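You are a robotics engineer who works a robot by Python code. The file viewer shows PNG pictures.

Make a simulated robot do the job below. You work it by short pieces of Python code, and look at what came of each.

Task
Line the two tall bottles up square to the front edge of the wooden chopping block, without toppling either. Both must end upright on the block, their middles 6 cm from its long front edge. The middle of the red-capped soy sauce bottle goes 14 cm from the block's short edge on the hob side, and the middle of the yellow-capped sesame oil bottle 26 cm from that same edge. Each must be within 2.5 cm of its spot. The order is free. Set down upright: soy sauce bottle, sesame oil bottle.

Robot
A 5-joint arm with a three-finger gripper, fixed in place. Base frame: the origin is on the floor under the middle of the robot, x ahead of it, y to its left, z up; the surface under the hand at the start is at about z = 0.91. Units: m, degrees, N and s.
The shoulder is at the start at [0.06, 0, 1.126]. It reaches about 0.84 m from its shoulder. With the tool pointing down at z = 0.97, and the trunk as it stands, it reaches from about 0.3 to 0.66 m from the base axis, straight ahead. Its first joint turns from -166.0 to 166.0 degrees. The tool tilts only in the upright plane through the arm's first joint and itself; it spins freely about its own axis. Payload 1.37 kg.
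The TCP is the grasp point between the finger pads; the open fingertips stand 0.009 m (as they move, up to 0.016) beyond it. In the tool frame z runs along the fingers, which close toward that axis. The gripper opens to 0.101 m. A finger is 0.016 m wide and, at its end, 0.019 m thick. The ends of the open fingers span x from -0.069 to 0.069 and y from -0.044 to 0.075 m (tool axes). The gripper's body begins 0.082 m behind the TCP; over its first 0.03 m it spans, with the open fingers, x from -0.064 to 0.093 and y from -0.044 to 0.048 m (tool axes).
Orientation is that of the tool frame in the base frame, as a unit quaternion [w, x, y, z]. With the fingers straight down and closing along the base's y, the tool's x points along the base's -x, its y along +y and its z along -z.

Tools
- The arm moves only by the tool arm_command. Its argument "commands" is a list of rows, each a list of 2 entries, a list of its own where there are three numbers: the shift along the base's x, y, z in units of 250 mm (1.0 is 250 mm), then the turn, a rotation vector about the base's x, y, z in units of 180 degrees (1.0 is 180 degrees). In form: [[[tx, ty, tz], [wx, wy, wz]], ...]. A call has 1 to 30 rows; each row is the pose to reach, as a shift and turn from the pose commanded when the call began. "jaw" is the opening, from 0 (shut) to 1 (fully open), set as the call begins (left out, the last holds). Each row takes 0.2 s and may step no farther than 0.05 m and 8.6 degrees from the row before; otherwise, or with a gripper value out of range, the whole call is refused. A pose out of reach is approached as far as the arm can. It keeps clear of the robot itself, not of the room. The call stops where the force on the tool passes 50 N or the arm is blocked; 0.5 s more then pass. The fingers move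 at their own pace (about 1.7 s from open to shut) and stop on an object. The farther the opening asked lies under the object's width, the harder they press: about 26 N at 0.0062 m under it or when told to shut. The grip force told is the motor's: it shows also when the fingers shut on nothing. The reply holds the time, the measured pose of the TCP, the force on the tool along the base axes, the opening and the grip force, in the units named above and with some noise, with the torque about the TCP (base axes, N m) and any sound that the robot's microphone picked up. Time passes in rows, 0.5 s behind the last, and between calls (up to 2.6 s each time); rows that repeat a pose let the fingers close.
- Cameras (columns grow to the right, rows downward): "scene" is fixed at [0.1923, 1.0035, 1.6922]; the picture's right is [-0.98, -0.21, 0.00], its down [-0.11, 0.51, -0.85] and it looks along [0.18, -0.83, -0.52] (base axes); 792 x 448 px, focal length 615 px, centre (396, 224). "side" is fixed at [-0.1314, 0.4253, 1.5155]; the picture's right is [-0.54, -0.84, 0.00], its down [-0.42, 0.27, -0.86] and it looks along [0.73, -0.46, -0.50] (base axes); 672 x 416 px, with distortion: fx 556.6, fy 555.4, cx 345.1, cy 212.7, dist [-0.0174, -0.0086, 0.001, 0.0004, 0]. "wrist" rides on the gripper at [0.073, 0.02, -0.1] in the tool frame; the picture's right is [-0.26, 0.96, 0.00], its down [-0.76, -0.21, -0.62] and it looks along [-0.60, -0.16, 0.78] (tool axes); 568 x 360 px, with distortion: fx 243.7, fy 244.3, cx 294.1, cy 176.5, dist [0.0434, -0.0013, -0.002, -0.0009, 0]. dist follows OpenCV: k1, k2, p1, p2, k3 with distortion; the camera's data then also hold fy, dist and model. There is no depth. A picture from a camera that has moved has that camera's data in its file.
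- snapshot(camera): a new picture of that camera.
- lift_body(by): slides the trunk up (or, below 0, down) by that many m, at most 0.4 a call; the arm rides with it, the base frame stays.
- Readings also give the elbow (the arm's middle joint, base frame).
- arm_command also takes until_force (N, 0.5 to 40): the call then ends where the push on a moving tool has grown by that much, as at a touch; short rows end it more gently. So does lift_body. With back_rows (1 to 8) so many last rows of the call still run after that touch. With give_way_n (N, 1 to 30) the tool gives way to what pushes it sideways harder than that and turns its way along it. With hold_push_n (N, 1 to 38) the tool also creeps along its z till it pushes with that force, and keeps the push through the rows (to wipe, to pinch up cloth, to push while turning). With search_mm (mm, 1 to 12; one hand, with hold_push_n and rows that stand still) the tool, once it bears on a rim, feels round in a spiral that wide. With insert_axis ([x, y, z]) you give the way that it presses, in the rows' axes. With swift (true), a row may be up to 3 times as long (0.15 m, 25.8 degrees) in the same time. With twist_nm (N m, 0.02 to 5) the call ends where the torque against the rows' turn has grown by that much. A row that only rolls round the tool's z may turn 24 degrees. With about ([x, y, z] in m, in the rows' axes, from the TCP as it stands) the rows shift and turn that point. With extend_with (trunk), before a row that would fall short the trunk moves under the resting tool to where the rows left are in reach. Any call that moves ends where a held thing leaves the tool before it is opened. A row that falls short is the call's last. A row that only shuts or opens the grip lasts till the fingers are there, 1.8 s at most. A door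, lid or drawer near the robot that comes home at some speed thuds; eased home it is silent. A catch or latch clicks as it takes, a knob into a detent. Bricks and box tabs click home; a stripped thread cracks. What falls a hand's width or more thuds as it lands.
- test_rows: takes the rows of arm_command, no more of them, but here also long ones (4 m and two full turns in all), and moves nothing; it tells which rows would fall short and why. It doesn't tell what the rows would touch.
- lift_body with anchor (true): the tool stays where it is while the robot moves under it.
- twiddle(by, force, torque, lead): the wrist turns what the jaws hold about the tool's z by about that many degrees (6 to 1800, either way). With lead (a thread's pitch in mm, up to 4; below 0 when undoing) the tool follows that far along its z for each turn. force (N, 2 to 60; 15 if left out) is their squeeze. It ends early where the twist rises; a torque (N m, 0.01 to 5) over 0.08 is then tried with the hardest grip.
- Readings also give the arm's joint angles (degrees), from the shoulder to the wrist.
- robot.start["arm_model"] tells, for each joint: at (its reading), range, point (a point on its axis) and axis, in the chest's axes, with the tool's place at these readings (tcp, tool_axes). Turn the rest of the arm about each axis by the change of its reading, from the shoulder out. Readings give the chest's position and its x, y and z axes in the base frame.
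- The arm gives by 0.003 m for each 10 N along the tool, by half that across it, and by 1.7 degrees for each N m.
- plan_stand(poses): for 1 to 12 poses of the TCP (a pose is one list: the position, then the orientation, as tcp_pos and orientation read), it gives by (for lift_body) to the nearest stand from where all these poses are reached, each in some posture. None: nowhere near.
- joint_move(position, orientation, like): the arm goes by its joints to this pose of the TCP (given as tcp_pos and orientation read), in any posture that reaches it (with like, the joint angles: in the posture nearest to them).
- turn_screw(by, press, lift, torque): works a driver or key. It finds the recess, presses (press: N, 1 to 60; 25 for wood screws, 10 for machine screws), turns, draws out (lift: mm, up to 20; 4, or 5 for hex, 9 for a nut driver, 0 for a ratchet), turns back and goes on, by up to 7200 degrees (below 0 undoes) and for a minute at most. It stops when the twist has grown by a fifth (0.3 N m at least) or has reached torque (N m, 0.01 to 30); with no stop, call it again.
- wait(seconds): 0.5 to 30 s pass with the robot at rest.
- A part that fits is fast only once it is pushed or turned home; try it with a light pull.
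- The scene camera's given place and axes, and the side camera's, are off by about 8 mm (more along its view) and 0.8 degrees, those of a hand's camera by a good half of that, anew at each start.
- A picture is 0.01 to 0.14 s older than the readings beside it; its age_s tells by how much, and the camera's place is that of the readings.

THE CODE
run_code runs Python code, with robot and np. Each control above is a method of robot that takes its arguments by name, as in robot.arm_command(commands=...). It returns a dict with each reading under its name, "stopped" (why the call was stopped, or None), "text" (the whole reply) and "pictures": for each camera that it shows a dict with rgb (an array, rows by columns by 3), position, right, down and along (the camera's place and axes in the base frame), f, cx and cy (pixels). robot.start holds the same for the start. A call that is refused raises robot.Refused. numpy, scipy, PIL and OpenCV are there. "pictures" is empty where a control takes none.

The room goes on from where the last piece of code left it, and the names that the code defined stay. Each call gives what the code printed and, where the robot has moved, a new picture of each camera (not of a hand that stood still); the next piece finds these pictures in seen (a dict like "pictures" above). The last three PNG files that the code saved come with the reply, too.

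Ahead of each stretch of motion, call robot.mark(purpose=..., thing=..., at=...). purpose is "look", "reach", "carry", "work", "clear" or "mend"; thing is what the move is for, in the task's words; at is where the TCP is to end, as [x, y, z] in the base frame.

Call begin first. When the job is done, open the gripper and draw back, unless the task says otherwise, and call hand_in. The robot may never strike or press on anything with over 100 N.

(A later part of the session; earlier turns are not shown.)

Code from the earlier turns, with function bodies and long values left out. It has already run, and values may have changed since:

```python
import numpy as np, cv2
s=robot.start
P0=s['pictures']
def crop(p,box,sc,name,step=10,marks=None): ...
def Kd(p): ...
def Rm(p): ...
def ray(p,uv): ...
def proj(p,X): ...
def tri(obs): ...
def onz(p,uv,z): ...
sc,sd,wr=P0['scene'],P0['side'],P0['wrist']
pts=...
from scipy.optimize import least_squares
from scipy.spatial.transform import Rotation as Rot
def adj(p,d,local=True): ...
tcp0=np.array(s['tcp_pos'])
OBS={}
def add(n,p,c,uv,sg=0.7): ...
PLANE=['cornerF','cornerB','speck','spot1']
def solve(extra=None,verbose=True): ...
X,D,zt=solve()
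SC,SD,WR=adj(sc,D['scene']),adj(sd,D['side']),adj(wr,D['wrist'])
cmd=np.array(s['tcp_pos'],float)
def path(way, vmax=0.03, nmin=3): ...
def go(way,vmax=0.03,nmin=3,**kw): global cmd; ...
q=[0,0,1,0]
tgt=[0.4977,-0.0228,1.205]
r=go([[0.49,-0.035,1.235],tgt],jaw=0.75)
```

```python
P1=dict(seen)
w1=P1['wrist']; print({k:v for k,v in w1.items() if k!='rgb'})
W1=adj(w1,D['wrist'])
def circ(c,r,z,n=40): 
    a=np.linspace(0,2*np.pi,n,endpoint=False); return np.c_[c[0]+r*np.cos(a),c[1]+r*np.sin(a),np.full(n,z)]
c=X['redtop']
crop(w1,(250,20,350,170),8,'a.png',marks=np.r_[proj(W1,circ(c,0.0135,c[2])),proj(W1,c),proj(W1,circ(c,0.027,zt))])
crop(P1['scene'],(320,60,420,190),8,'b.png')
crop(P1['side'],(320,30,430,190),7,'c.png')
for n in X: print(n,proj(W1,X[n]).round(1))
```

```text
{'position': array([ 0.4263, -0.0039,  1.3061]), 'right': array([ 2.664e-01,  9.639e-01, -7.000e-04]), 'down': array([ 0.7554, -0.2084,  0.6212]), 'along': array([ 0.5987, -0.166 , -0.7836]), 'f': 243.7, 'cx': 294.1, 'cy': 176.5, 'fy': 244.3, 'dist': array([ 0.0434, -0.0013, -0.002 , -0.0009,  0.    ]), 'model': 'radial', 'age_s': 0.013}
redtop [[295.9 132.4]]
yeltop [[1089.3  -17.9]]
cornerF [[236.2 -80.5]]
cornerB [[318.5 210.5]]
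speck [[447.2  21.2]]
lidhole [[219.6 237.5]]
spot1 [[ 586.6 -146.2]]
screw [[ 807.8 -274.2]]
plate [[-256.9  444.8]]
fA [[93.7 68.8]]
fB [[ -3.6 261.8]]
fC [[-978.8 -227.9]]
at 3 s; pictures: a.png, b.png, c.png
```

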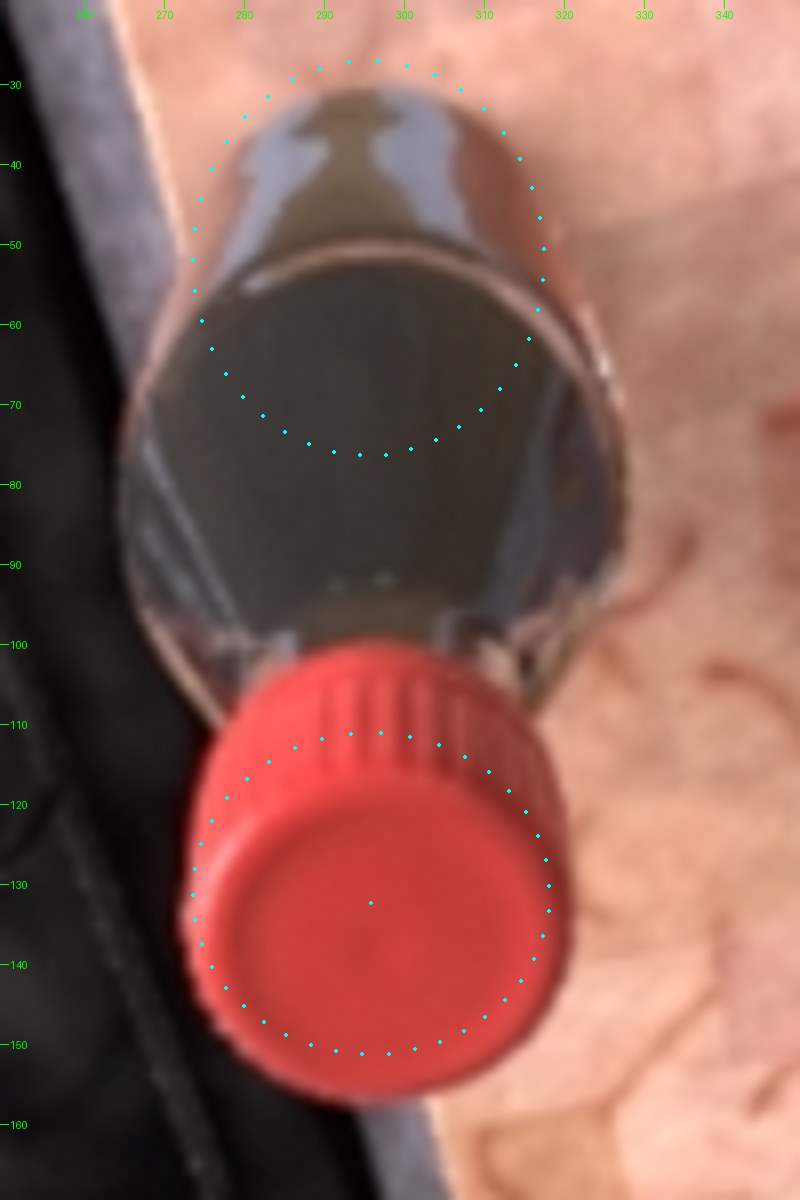

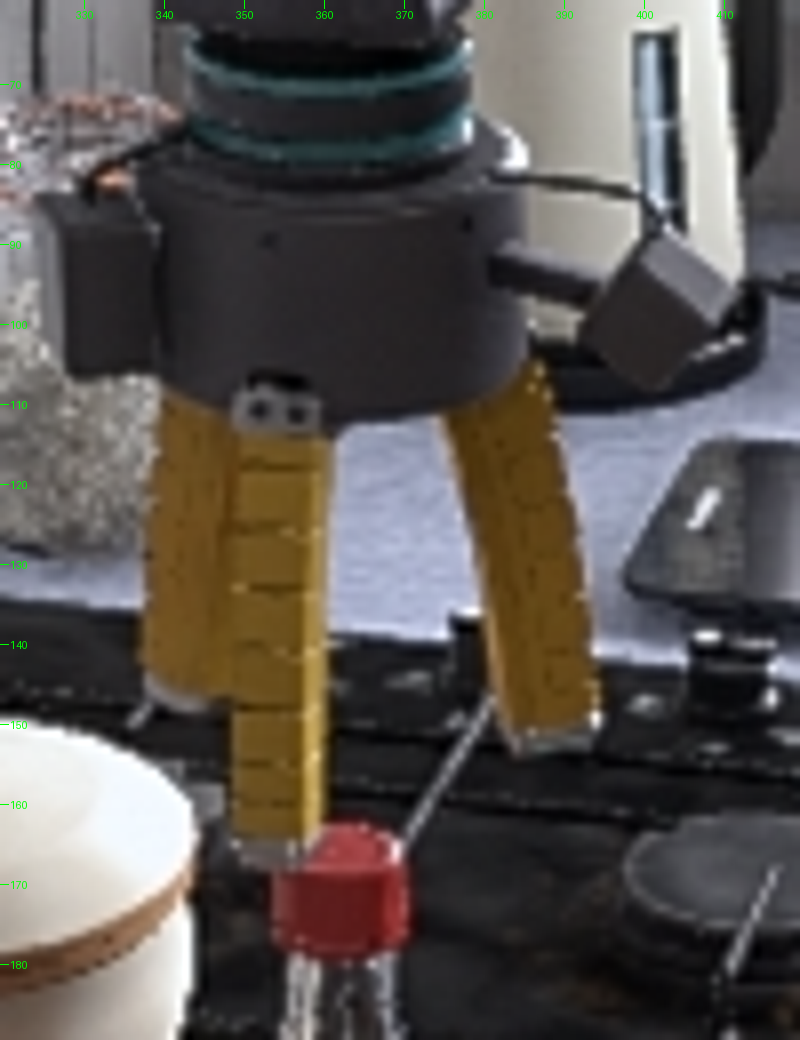

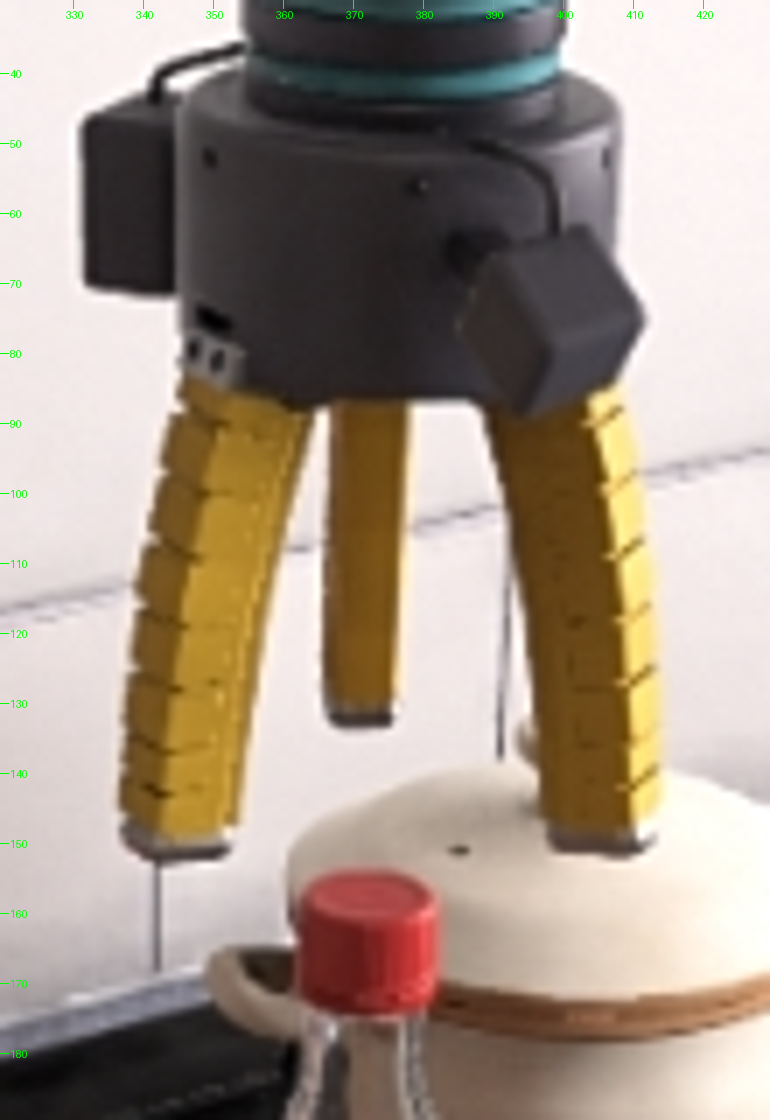

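```python
crop(w1,(290,0,568,230),4,'a.png')
add('redtop',w1,'wrist',(296.8,136.3),1.2)
add('cornerB',w1,'wrist',(318.5,210.8),1.0)
add('speck',w1,'wrist',(447.5,23.0),1.0)
tcp1=np.array(r['tcp_pos'])
add('screw1',P1['scene'],'scene',(353.2,89.3));add('screw1',P1['side'],'side',(349.5,52))
add('plate1',P1['scene'],'scene',(354.2,110.9));add('plate1',P1['side'],'side',(348.7,80.3))
for n,a,b in [('fA1',(354.3,165.8),(344.7,150.2)),('fC1',(388.8,151.5),(405.3,149.8))]:
    add(n,P1['scene'],'scene',a,1.0);add(n,P1['side'],'side',b,1.0)
def extra(X,x):
    e=list((X['screw1']-X['screw']-(tcp1-tcp0))/0.001)+list((X['plate1']-X['plate']-(tcp1-tcp0))/0.001)
    e.append((X['fA1'][0]-tcp1[0])/0.001)
    return e
X,D,zt=solve(extra)
print(X['fA1']-tcp1,X['fC1']-tcp1, np.linalg.norm((X['fC1']-tcp1)[:2]))
```

```text
cost 10.234607483871926 ztop etc [0.9712 0.0683 0.0057]
scene [-3.  -1.3  4.9] [-0.16  0.52  0.42]
side [-3.5 -1.4 -6.4] [-0.36 -0.13 -0.13]
wrist [-0.7 -1.4  2.1] [0.35 0.02 0.18]
redtop [ 0.4986 -0.0232  1.1709] [1.8 2.1 2.4] [[-0.3, 0.0], [-0.0, -0.2], [-0.1, -0.3]]
yeltop [0.5197 0.2734 1.1719] [2.2 2.4 2.5] [[-0.0, -0.1], [-0.0, 0.0]]
cornerF [ 0.3781 -0.0472  0.9712] [1.9 2.9 3. ] [[0.3, 0.0], [-0.1, -0.2]]
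cornerB [ 0.7793 -0.0521  0.9711] [3.3 2.7 3. ] [[0.2, -0.1], [0.1, -0.0], [0.2, 0.4], [0.2, -0.1]]
speck [0.5135 0.1509 0.9714] [2.2 2.3 2.9] [[-0.2, 0.2], [-0.2, 0.3], [-0.3, 0.3], [-0.2, -0.8]]
lidhole [ 0.693  -0.1955  1.0701] [3. 3. 3.] [[-0.3, -0.1], [0.5, 0.2], [0.3, 0.1]]
spot1 [0.4265 0.2401 0.9712] [2.2 2.4 3. ] [[0.1, -0.2], [-0.2, -0.0]]
screw [ 0.4327 -0.0808  1.3749] [1.6 2.2 2. ] [[-0.1, -0.2], [0.1, 0.0]]
plate [ 0.4323 -0.0802  1.3372] [0.9 1.8 2. ] [[-0.1, 0.1], [-0.1, 0.1]]
fA [ 0.4331 -0.0565  1.2393] [0.9 1.2 1.9] [[-0.1, 0.6], [0.8, 0.8]]
fB [ 0.4918 -0.1592  1.2379] [1.1 1.1 1.9] [[0.9, 0.6], [-0.5, -1.5]]
fC [ 0.3729 -0.1594  1.2385] [1.  1.  1.9] [[-0.5, -0.3], [-0.4, 0.0]]
screw1 [0.4975 0.0195 1.3366] [1.6 2.1 2. ] [[0.1, 0.1], [-0.1, 0.0]]
plate1 [0.4971 0.0205 1.2984] [1.2 1.8 2. ] [[-0.1, -0.1], [0.2, -0.1]]
fA1 [0.4976 0.0274 1.1953] [0.9 2.3 2.4] [[0.4, -0.1], [-0.1, 0.1]]
fC1 [ 0.452  -0.0489  1.1946] [2.7 3.4 2.8] [[-0.0, -0.2], [-0.0, 0.1]]
[ 0.00017718  0.05185999 -0.01052476] [-0.04542149 -0.02443024 -0.01122482] 0.051574689022334634
at 3 s; pictures: a.png
```

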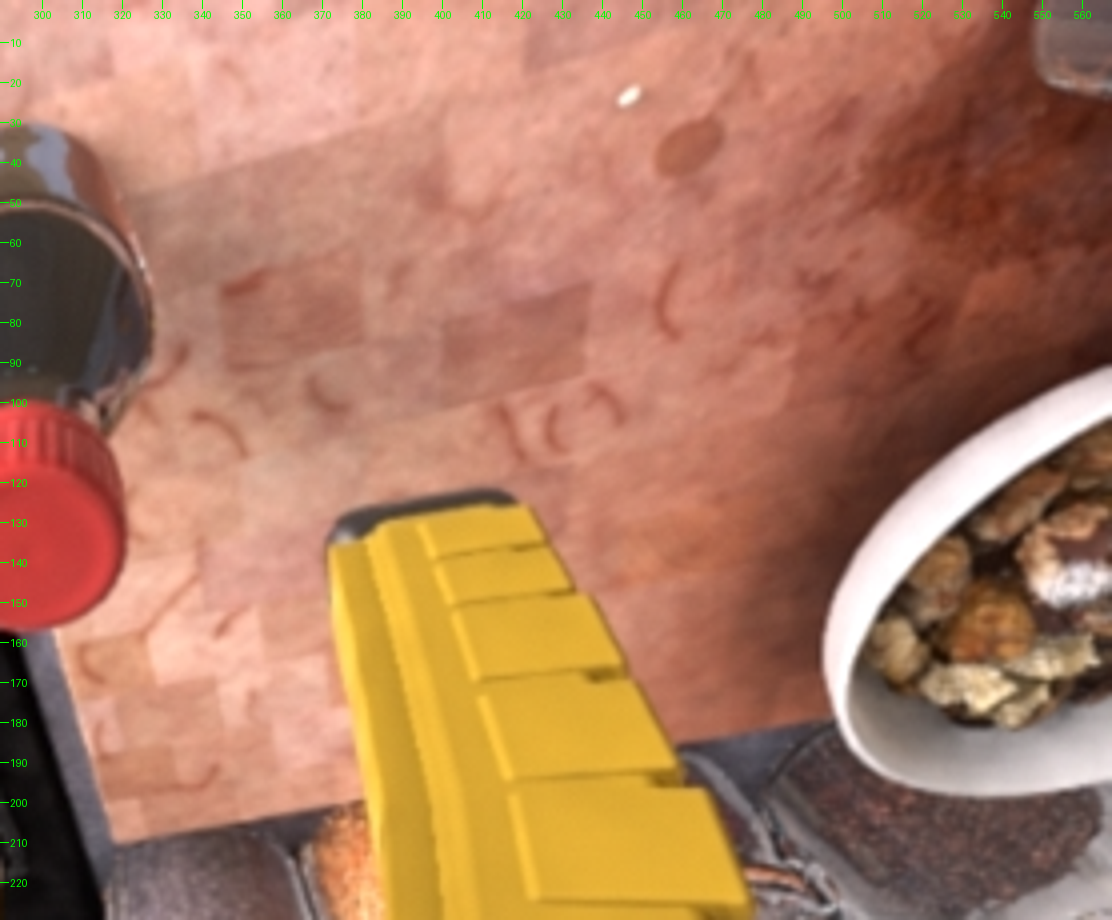

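```python
r=go([[0.4988,-0.0226,1.157]],vmax=0.02,jaw=0.5)
```

```text
t: 4.0
tcp_pos: [0.4997, -0.0234, 1.1577]
orientation: [0.001, 0.0, 1.0, 0.0]
force: [0.9, -1.9, 0.5]
moment: [-0.01, 0.0, -0.01]
gripper_width: 0.0496
gripper_force: 2.5
joint angles: [3.1, 25.2, 0.0, 77.5, 0.0, 77.2, -3.1]
elbow: [0.2331, -0.0082, 1.4173]
joints allow a turn about the tool's z of: [170.0, -160.0]
trunk travel left (down, up): [-0.525, 0.065]
chest position: [-0.0007, 0.0003, 1.1248]
chest axes: [[1.0, 0.0, 0.0], [0.0, 1.0, -0.0006], [0.0, 0.0006, 1.0]]
at 4 s; pictures: scene, wrist, side
```

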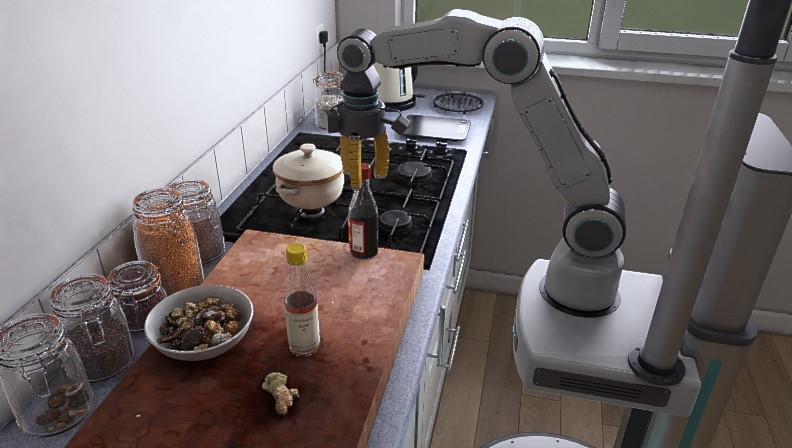

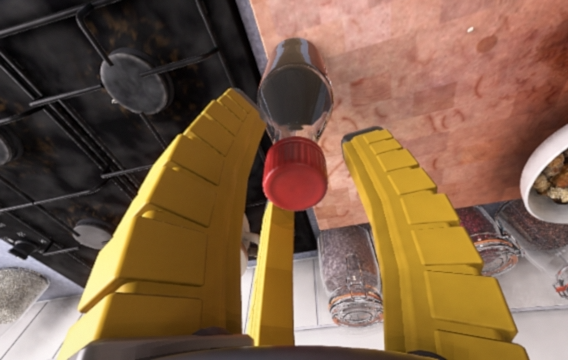

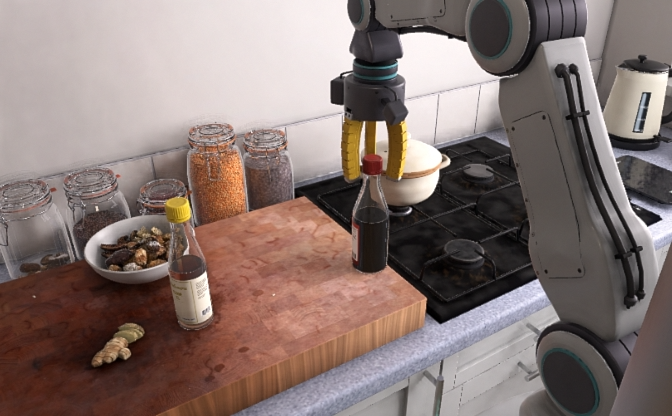

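```python
P2=dict(seen)
W2=adj(P2['wrist'],D['wrist']); c=X['redtop']; t=np.array(r['tcp_pos'])
crop(P2['wrist'],(220,70,400,230),6,'a.png',marks=np.r_[proj(W2,circ(t,0.0135,c[2])),proj(W2,[t[0],t[1],c[2]])])
crop(P2['scene'],(320,110,420,210),8,'b.png')
crop(P2['side'],(320,100,430,210),8,'c.png')
```

```text
at 4 s; pictures: a.png, b.png, c.png
```

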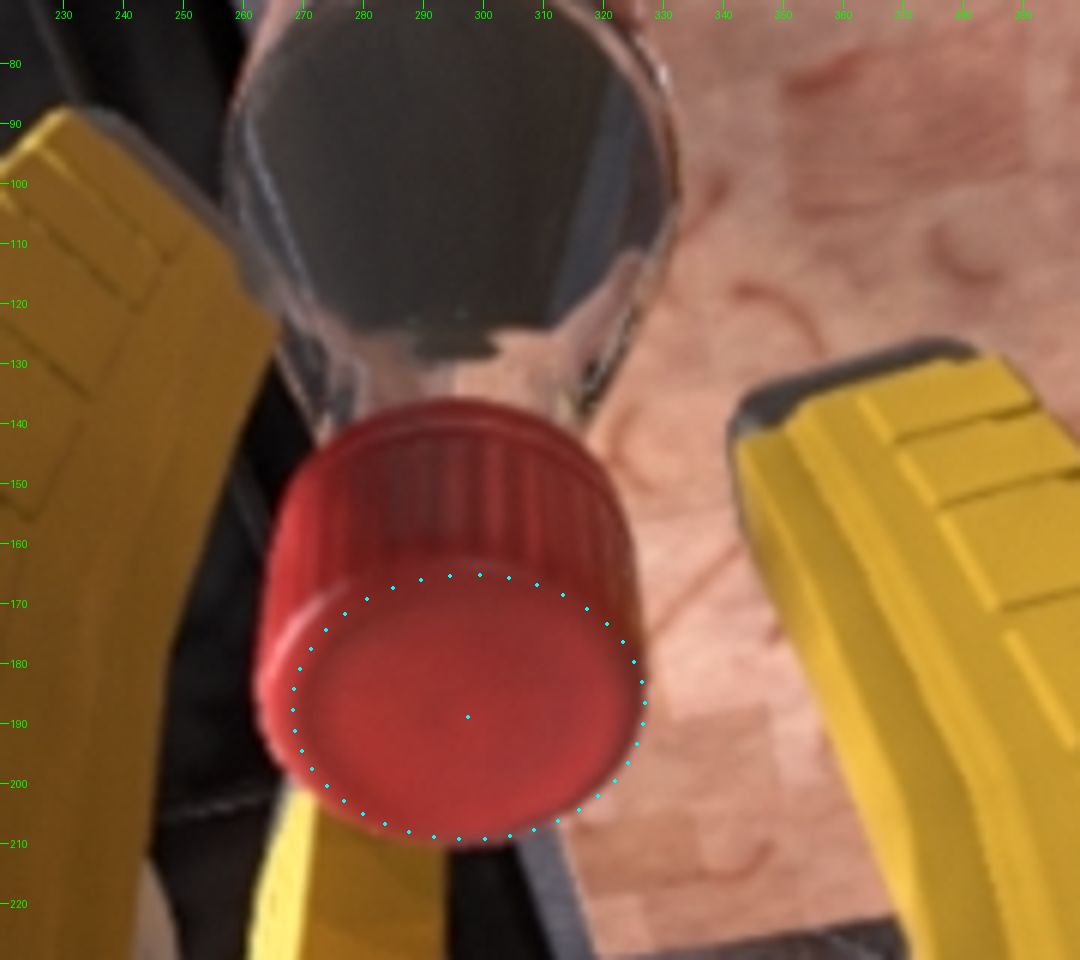

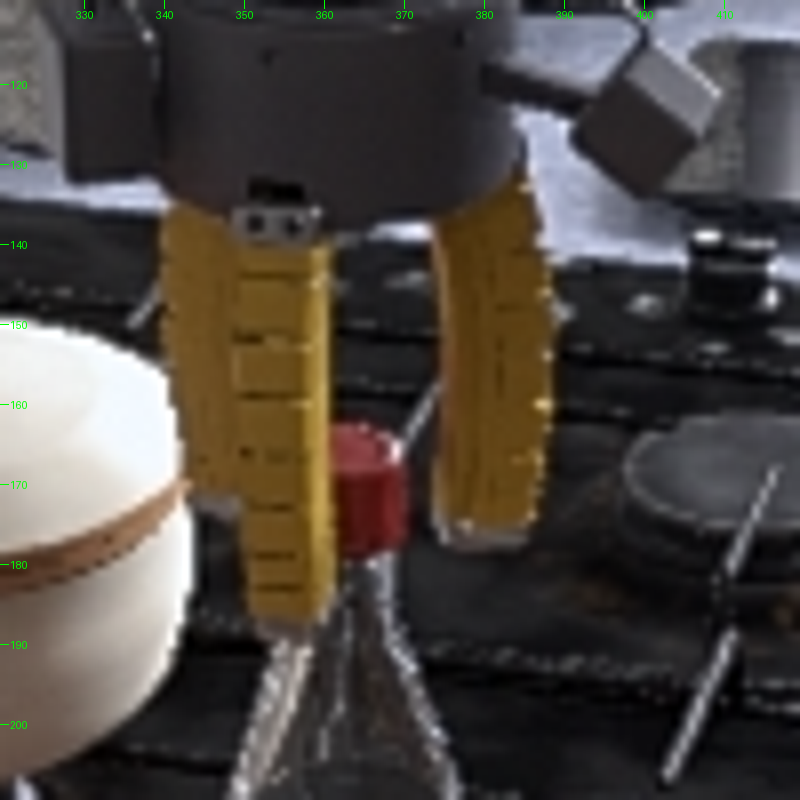

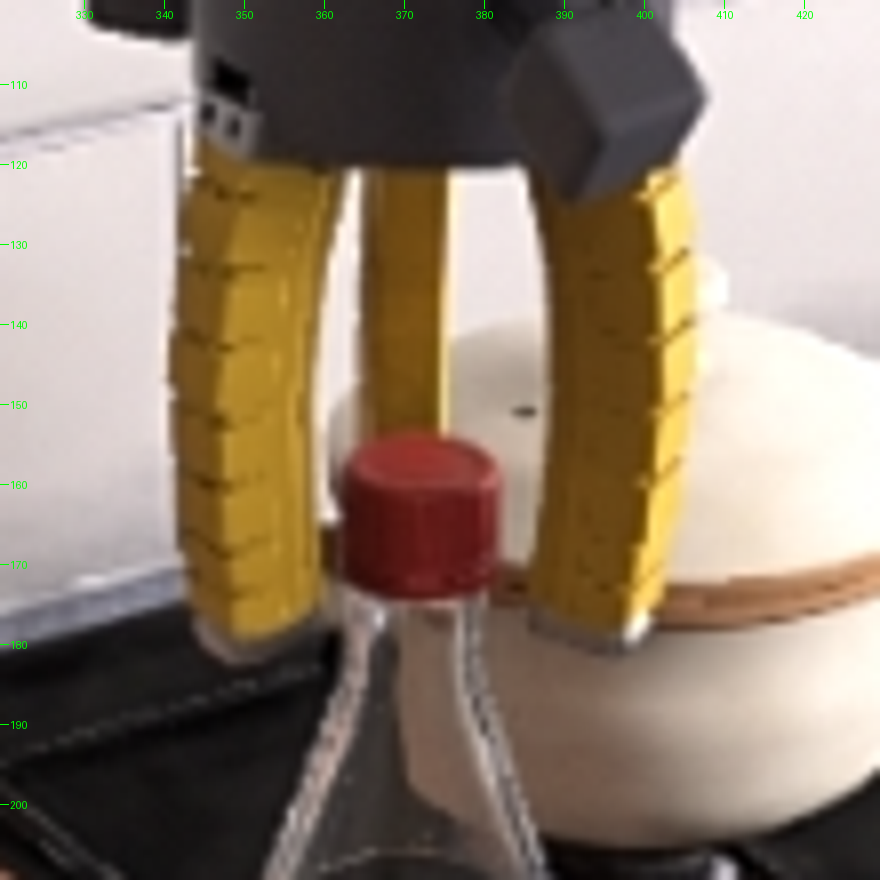

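```python
r=robot.arm_command(commands=[[[0,0,0],[0,0,0]]],jaw=0.0); print(r['text'])
```

```text
t: 5.1
tcp_pos: [0.4997, -0.0233, 1.1578]
orientation: [0.002, 0.0, 1.0, 0.0]
force: [-0.9, -0.2, 3.1]
mean force: [-0.1, 0.24, 0.5]
moment: [0.0, 0.0, -0.02]
gripper_width: 0.0242
gripper_force: 27.5
joint angles: [3.2, 25.3, 0.0, 77.4, 0.0, 77.3, -3.2]
elbow: [0.2388, -0.0109, 1.4179]
joints allow a turn about the tool's z of: [170.0, -160.0]
trunk travel left (down, up): [-0.525, 0.065]
chest position: [-0.0009, 0.0004, 1.1249]
chest axes: [[1.0, 0.0, 0.0002], [0.0, 1.0, -0.0007], [-0.0002, 0.0007, 1.0]]
at 5 s; pictures: scene, wrist, side
```

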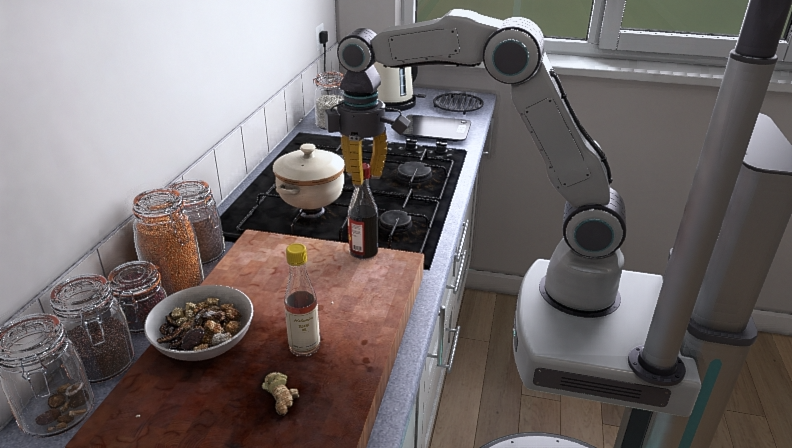

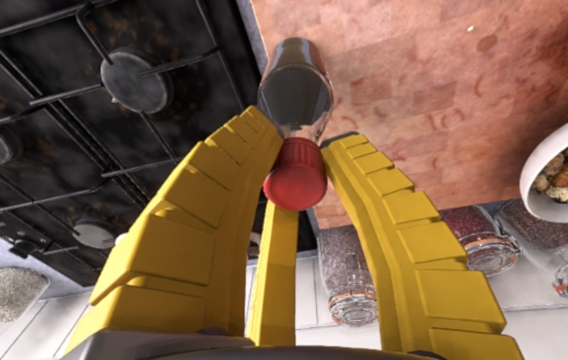

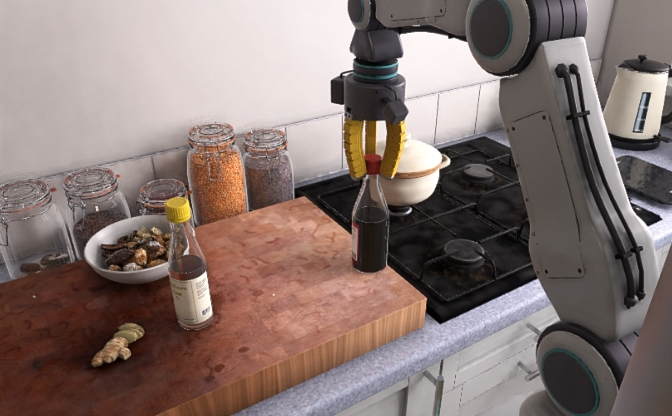

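```python
SOY=np.array([0.440,0.092]); SES=np.array([0.440,0.212])
robot.mark(purpose='carry',thing='soy sauce bottle',at=[0.440,0.092,1.157])
r=go([[cmd[0],cmd[1],1.19],[SOY[0],SOY[1],1.19],[SOY[0],SOY[1],1.167]],vmax=0.022)
```

```text
t: 8.0
tcp_pos: [0.4418, 0.0918, 1.1678]
orientation: [0.002, 0.0, 1.0, 0.0]
force: [-0.6, 0.2, -3.9]
moment: [-0.01, -0.01, -0.01]
gripper_width: 0.0212
gripper_force: 28.0
joint angles: [-13.4, 16.4, 0.0, 89.4, 0.0, 74.2, 13.4]
elbow: [0.1842, 0.0292, 1.4393]
joints allow a turn about the tool's z of: [150.0, -180.0]
trunk travel left (down, up): [-0.525, 0.065]
chest position: [0.0003, 0.0, 1.125]
chest axes: [[1.0, 0.0, 0.0], [0.0, 1.0, -0.001], [0.0, 0.001, 1.0]]
at 8 s; pictures: scene, wrist, side
```

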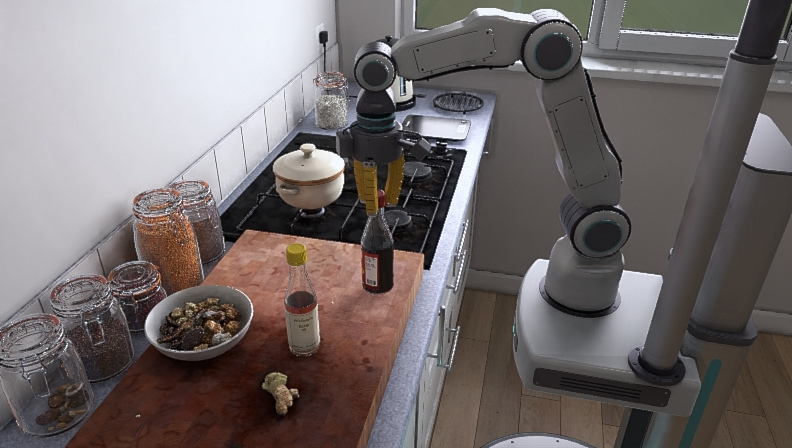

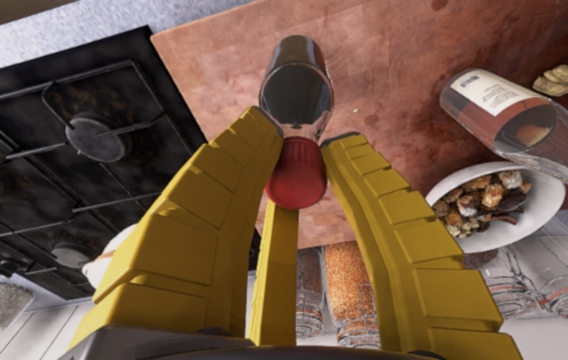

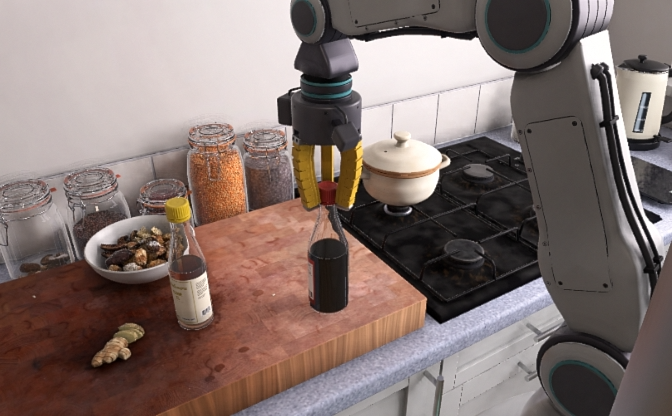

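```python
P3=dict(seen)
W3=adj(P3['wrist'],D['wrist']); SC,SD=adj(sc,D['scene']),adj(sd,D['side']); t=np.array(r['tcp_pos'])
print('corner',onz(W3,(150.3,37),zt),'edge',onz(W3,(257,0),zt),onz(W3,(206,140),zt))
m=np.r_[circ(t,0.0265,zt+0.010),circ(t,0.0135,1.181),circ(t,0.0265,zt+0.10)]
crop(P3['wrist'],(130,0,400,230),4,'a.png',marks=proj(W3,m))
crop(P3['scene'],(330,170,440,310),7,'b.png',marks=proj(SC,m))
crop(P3['side'],(270,160,400,330),6,'c.png',marks=proj(SD,m))
```

```text
corner [ 0.37748805 -0.04840326  0.97121503] edge [0.37638136 0.07023072 0.97121503] [ 0.50236982 -0.05289298  0.97121503]
at 8 s; pictures: a.png, b.png, c.png
```

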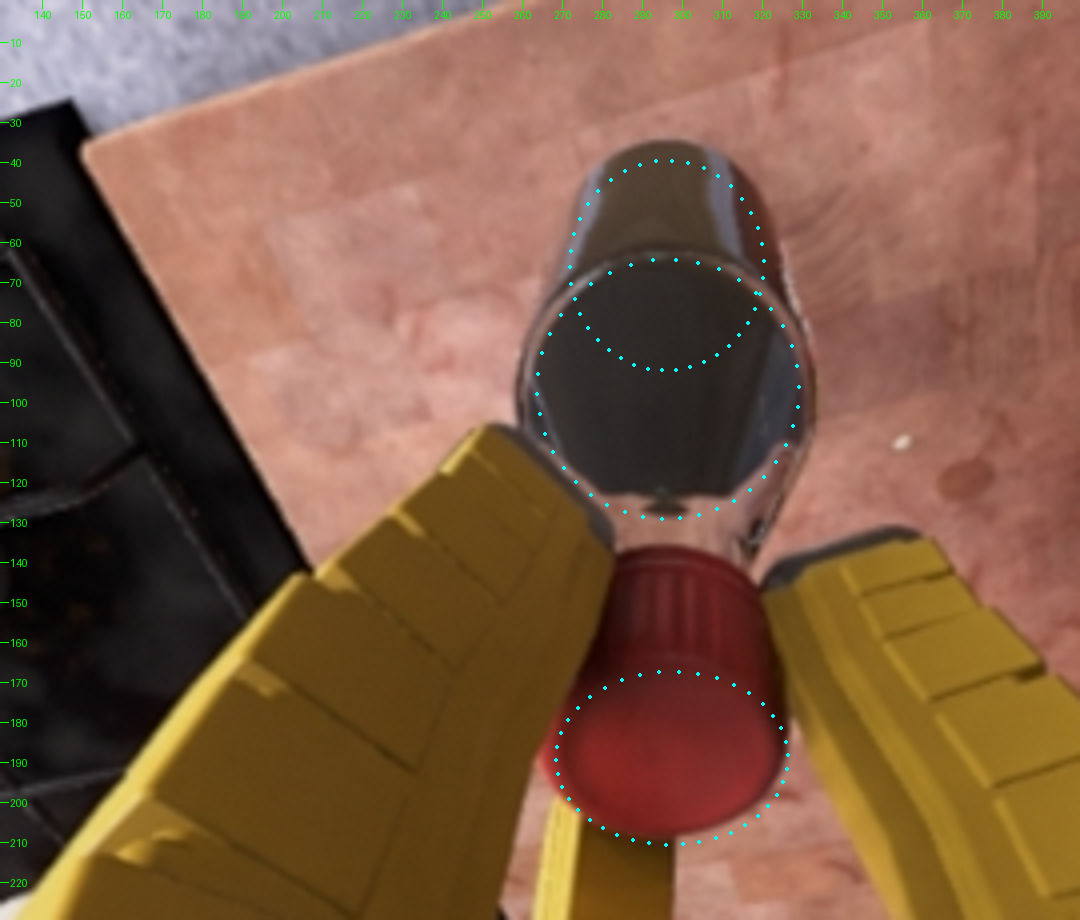

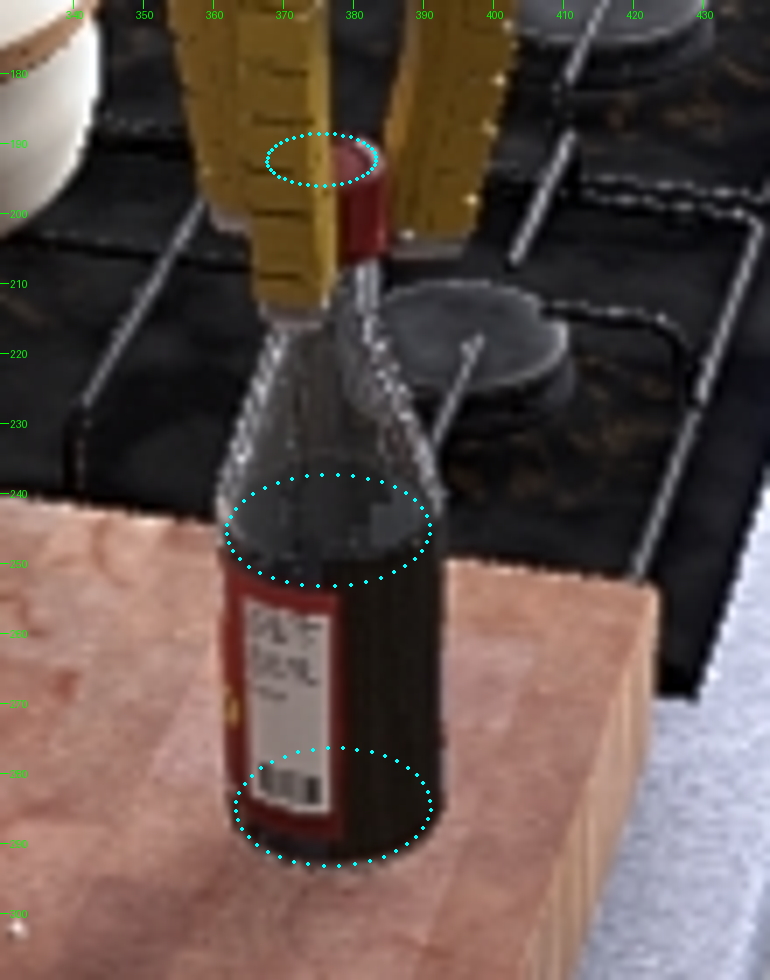

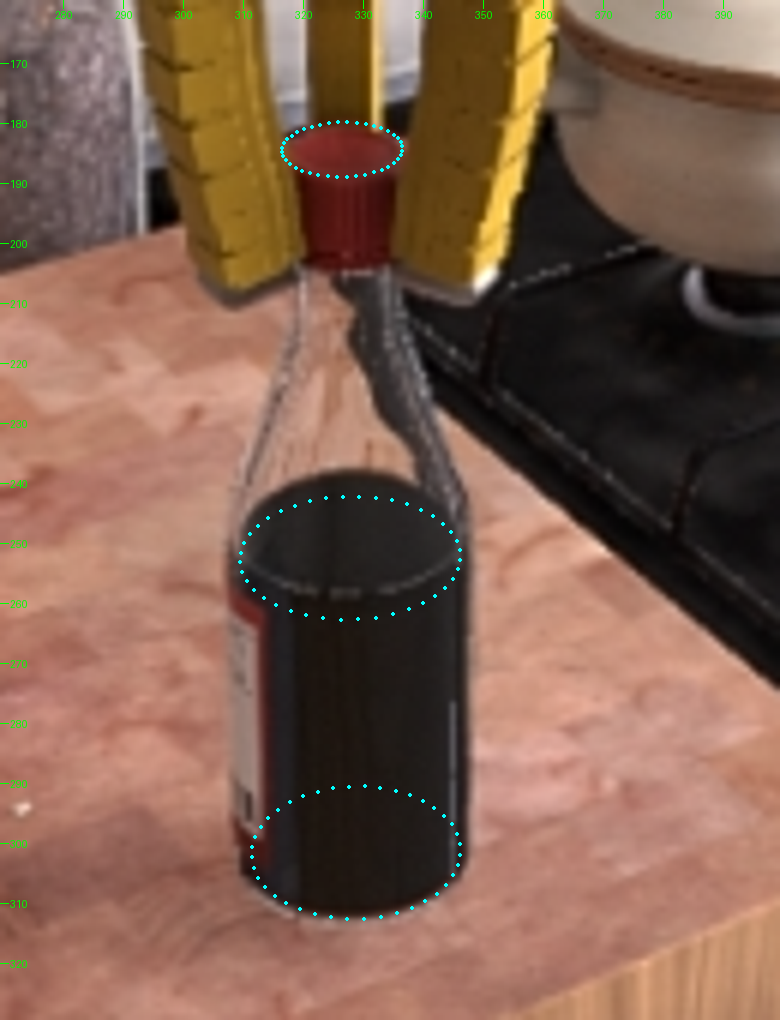

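```python
d=np.array([-0.002,-0.0005,0])
rows=[[list((d*min(1,k/2)+np.array([0,0,z]))/0.25),[0,0,0]] for k,z in enumerate([-0.004,-0.007,-0.009,-0.0105,-0.012,-0.012,-0.012],1)]
r=robot.arm_command(commands=rows,until_force=5); print(r['text'])
```

```text
t: 9.6
tcp_pos: [0.439, 0.0907, 1.1597]
orientation: [0.002, 0.0, 1.0, 0.0]
force: [0.2, -0.7, -3.0]
moment: [-0.02, 0.0, 0.01]
gripper_width: 0.0213
gripper_force: 28.1
joint angles: [-13.3, 16.2, 0.0, 91.4, 0.0, 72.3, 13.3]
elbow: [0.1833, 0.03, 1.4381]
joints allow a turn about the tool's z of: [150.0, -180.0]
trunk travel left (down, up): [-0.525, 0.065]
chest position: [0.0002, 0.0, 1.125]
chest axes: [[1.0, 0.0, 0.0001], [0.0, 1.0, -0.001], [-0.0001, 0.001, 1.0]]
stopped in row 6: the force on the tool changed by as much as was asked; the commanded pose now lies on the row's line, as far along as the tool got
at 10 s; pictures: scene, wrist, side
```

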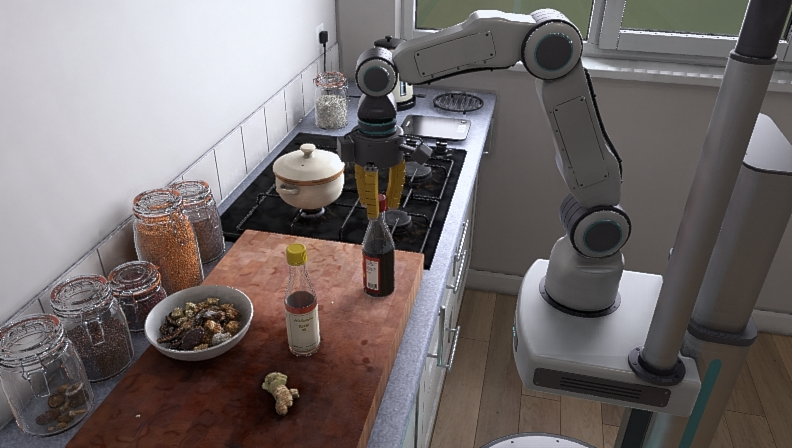

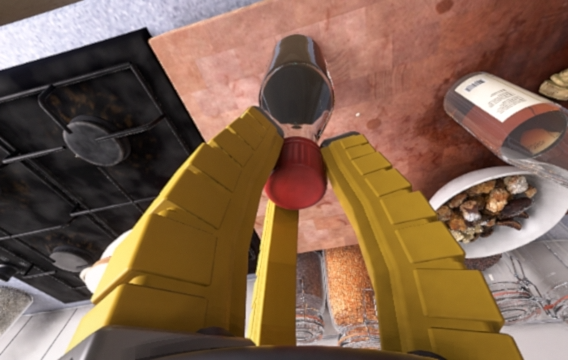

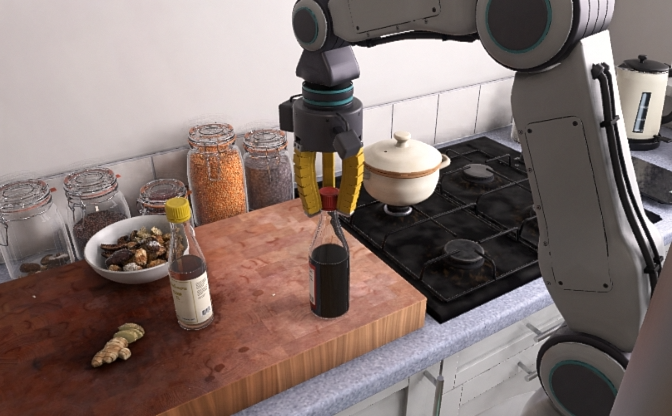

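```python
r=robot.arm_command(commands=[[[0,0,-0.0015/0.25],[0,0,0]]]*3); print(r['text'])
mf=r.get('mean force',r['force'])
if mf[2]>-1.5:
    robot.mark(purpose='clear',thing='soy sauce bottle',at=[0.439,0.091,1.218])
    r=robot.arm_command(commands=[[[0,0,0],[0,0,0]]],jaw=0.6); print(r['text'])
```

```text
t: 10.3
tcp_pos: [0.439, 0.0909, 1.1596]
orientation: [0.002, 0.0, 1.0, 0.0]
force: [-0.2, 1.2, -0.5]
mean force: [0.11, -0.06, -0.54]
moment: [-0.02, -0.02, 0.02]
gripper_width: 0.0219
gripper_force: 28.3
joint angles: [-13.3, 16.2, 0.0, 91.4, 0.0, 72.3, 13.3]
elbow: [0.1845, 0.0294, 1.4397]
joints allow a turn about the tool's z of: [150.0, -180.0]
trunk travel left (down, up): [-0.525, 0.065]
chest position: [0.0001, 0.0, 1.1251]
chest axes: [[1.0, 0.0, 0.0002], [0.0, 1.0, -0.0009], [-0.0002, 0.0009, 1.0]]
t: 11.9
tcp_pos: [0.4391, 0.0911, 1.1597]
orientation: [0.002, 0.0, 1.0, 0.0]
force: [0.3, 0.2, 0.2]
mean force: [-0.1, 0.13, -0.93]
moment: [-0.02, 0.02, -0.02]
gripper_width: 0.0597
gripper_force: 2.6
joint angles: [-13.4, 16.3, 0.0, 91.3, 0.0, 72.4, 13.4]
elbow: [0.1845, 0.0295, 1.4415]
joints allow a turn about the tool's z of: [150.0, -180.0]
trunk travel left (down, up): [-0.525, 0.065]
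chest position: [0.0001, -0.0001, 1.125]
chest axes: [[1.0, 0.0, 0.0002], [0.0, 1.0, -0.0009], [-0.0002, 0.0009, 1.0]]
at 12 s; pictures: scene, wrist, side
```

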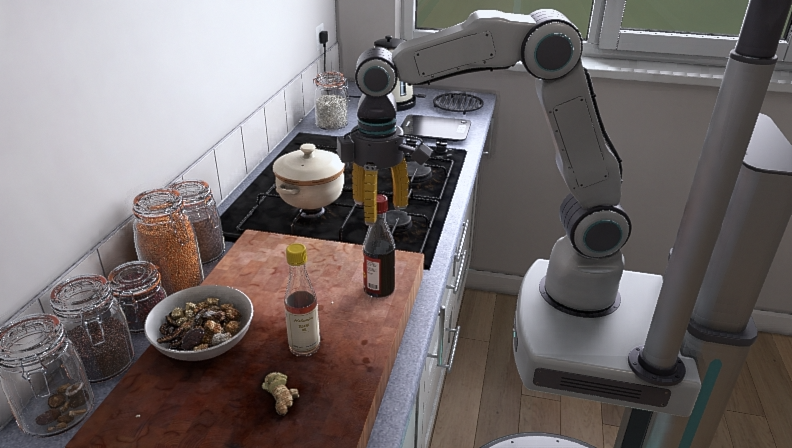

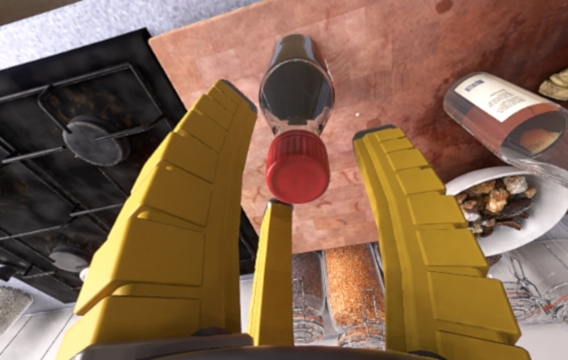

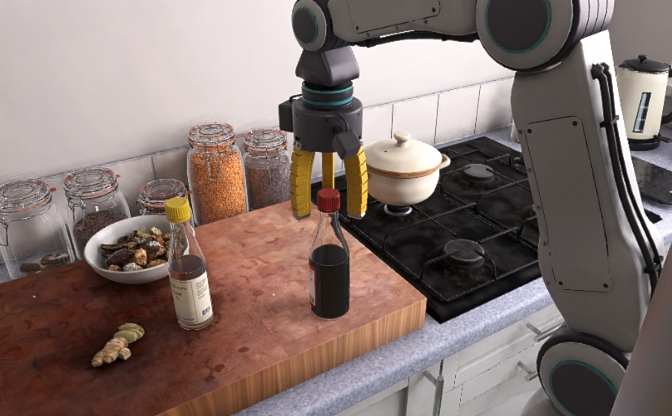

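```python
cmd=np.array([0.438,0.0915,1.158])
Y=X['yeltop']; print(Y)
for z in [1.157,1.17,1.18,1.19,1.2,1.21]:
    print(z,robot.plan_stand(poses=[[Y[0],Y[1],z]+q])['text'])
for z in [1.097,1.12,1.135,1.145,1.155]:
    print(z,robot.test_rows(commands=[[list((np.array([Y[0],Y[1],z])-cmd)/0.25),[0,0,0]]])['text'])
```

```text
[0.51972486 0.27335487 1.17188942]
1.157 by: None
1.17 by: None
1.18 by: None
1.19 by: None
1.2 by: None
1.21 by: None
1.097 every row is in reach
1.12 every row is in reach
1.135 every row is in reach
1.145 every row is in reach
1.155 every row is in reach
at 12 s; pictures: scene, wrist, side
```

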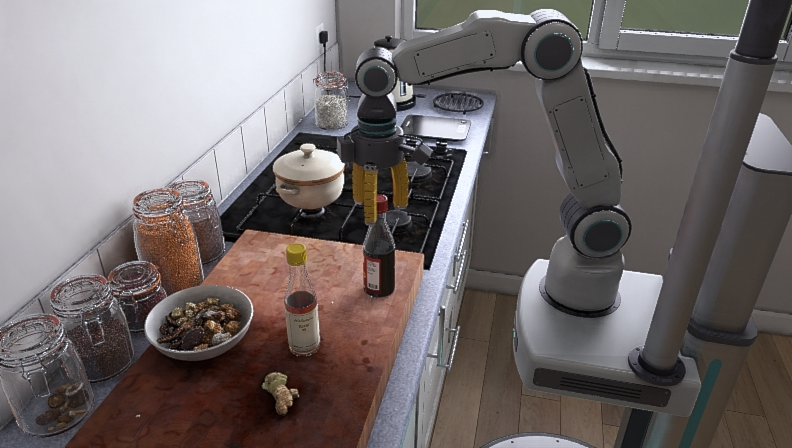

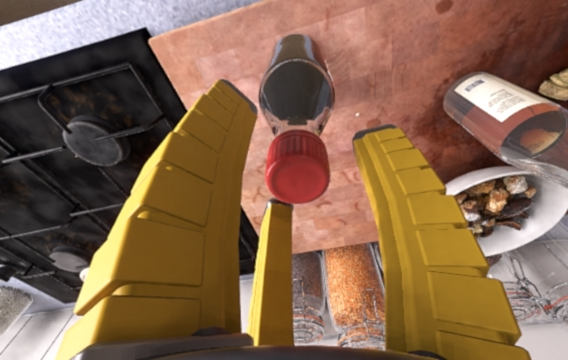

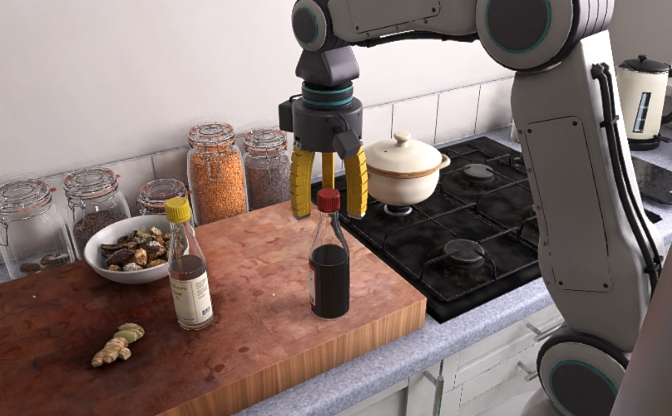

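```python
r=robot.lift_body(by=0.055); print(r['text'])
cmd=np.array(r['tcp_pos'])-np.array([0.001,-0.0005,0.001])
way=[[Y[0]-0.0005,Y[1]+0.0005,1.203]]
tr=robot.test_rows(commands=path(way,0.04)); print(tr['text'])
if 'every row' in tr['text'] and r['tcp_pos'][2]>1.205:
    robot.mark(purpose='reach',thing='sesame oil bottle',at=[float(Y[0]),float(Y[1]),1.158])
    r=go(way,vmax=0.04,jaw=0.7)
```

```text
t: 13.2
tcp_pos: [0.4389, 0.0906, 1.2115]
orientation: [0.001, 0.0, 1.0, -0.001]
force: [-1.0, 0.1, 0.6]
moment: [-0.01, -0.01, 0.02]
gripper_width: 0.0597
gripper_force: 2.6
joint angles: [-13.4, 16.3, 0.0, 91.3, 0.0, 72.4, 13.4]
elbow: [0.1833, 0.0299, 1.4933]
trunk travel left (down, up): [-0.58, 0.01]
chest position: [0.0002, 0.001, 1.1797]
chest axes: [[1.0, 0.0, 0.0002], [0.0, 1.0, -0.001], [-0.0002, 0.001, 1.0]]
every row is in reach
t: 15.2
tcp_pos: [0.521, 0.273, 1.2063]
orientation: [0.0, 0.001, 1.0, -0.001]
force: [0.2, 0.1, -0.1]
moment: [-0.02, 0.01, 0.0]
gripper_width: 0.0694
gripper_force: 1.7
joint angles: [-30.6, 49.4, 0.0, 33.3, 0.0, 97.4, 30.6]
elbow: [0.298, 0.1416, 1.3719]
joints allow a turn about the tool's z of: [140.0, -200.0]
trunk travel left (down, up): [-0.58, 0.01]
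chest position: [0.0002, 0.0019, 1.1805]
chest axes: [[1.0, 0.0, -0.0003], [0.0, 1.0, -0.0015], [0.0003, 0.0015, 1.0]]
at 15 s; pictures: scene, wrist, side
```

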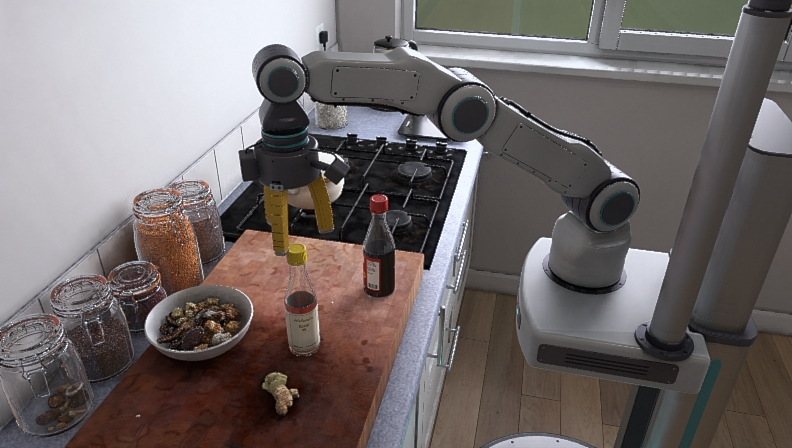

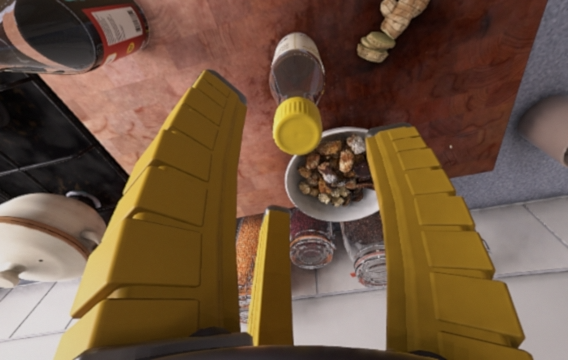

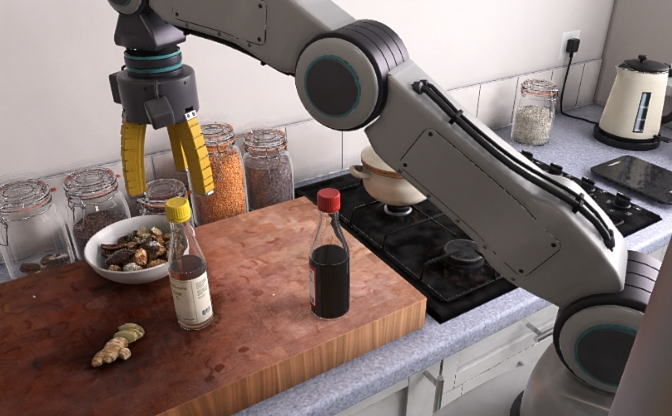

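```python
P4=dict(seen); w4=P4['wrist']; W4=adj(w4,D['wrist']); t=np.array(r['tcp_pos'])
print(w4['position']-t)
crop(w4,(250,20,350,170),8,'a.png',marks=np.r_[proj(W4,circ(Y,0.0135,Y[2])),proj(W4,Y)])
crop(P4['scene'],(230,130,350,280),7,'b.png',marks=proj(SC,[[t[0],t[1],z] for z in np.arange(1.17,1.36,.02)]))
crop(P4['side'],(100,40,240,240),5,'c.png',marks=proj(SD,[[t[0],t[1],z] for z in np.arange(1.17,1.36,.02)]))
```

```text
[-0.0728  0.0203  0.1004]
at 15 s; pictures: a.png, b.png, c.png
```

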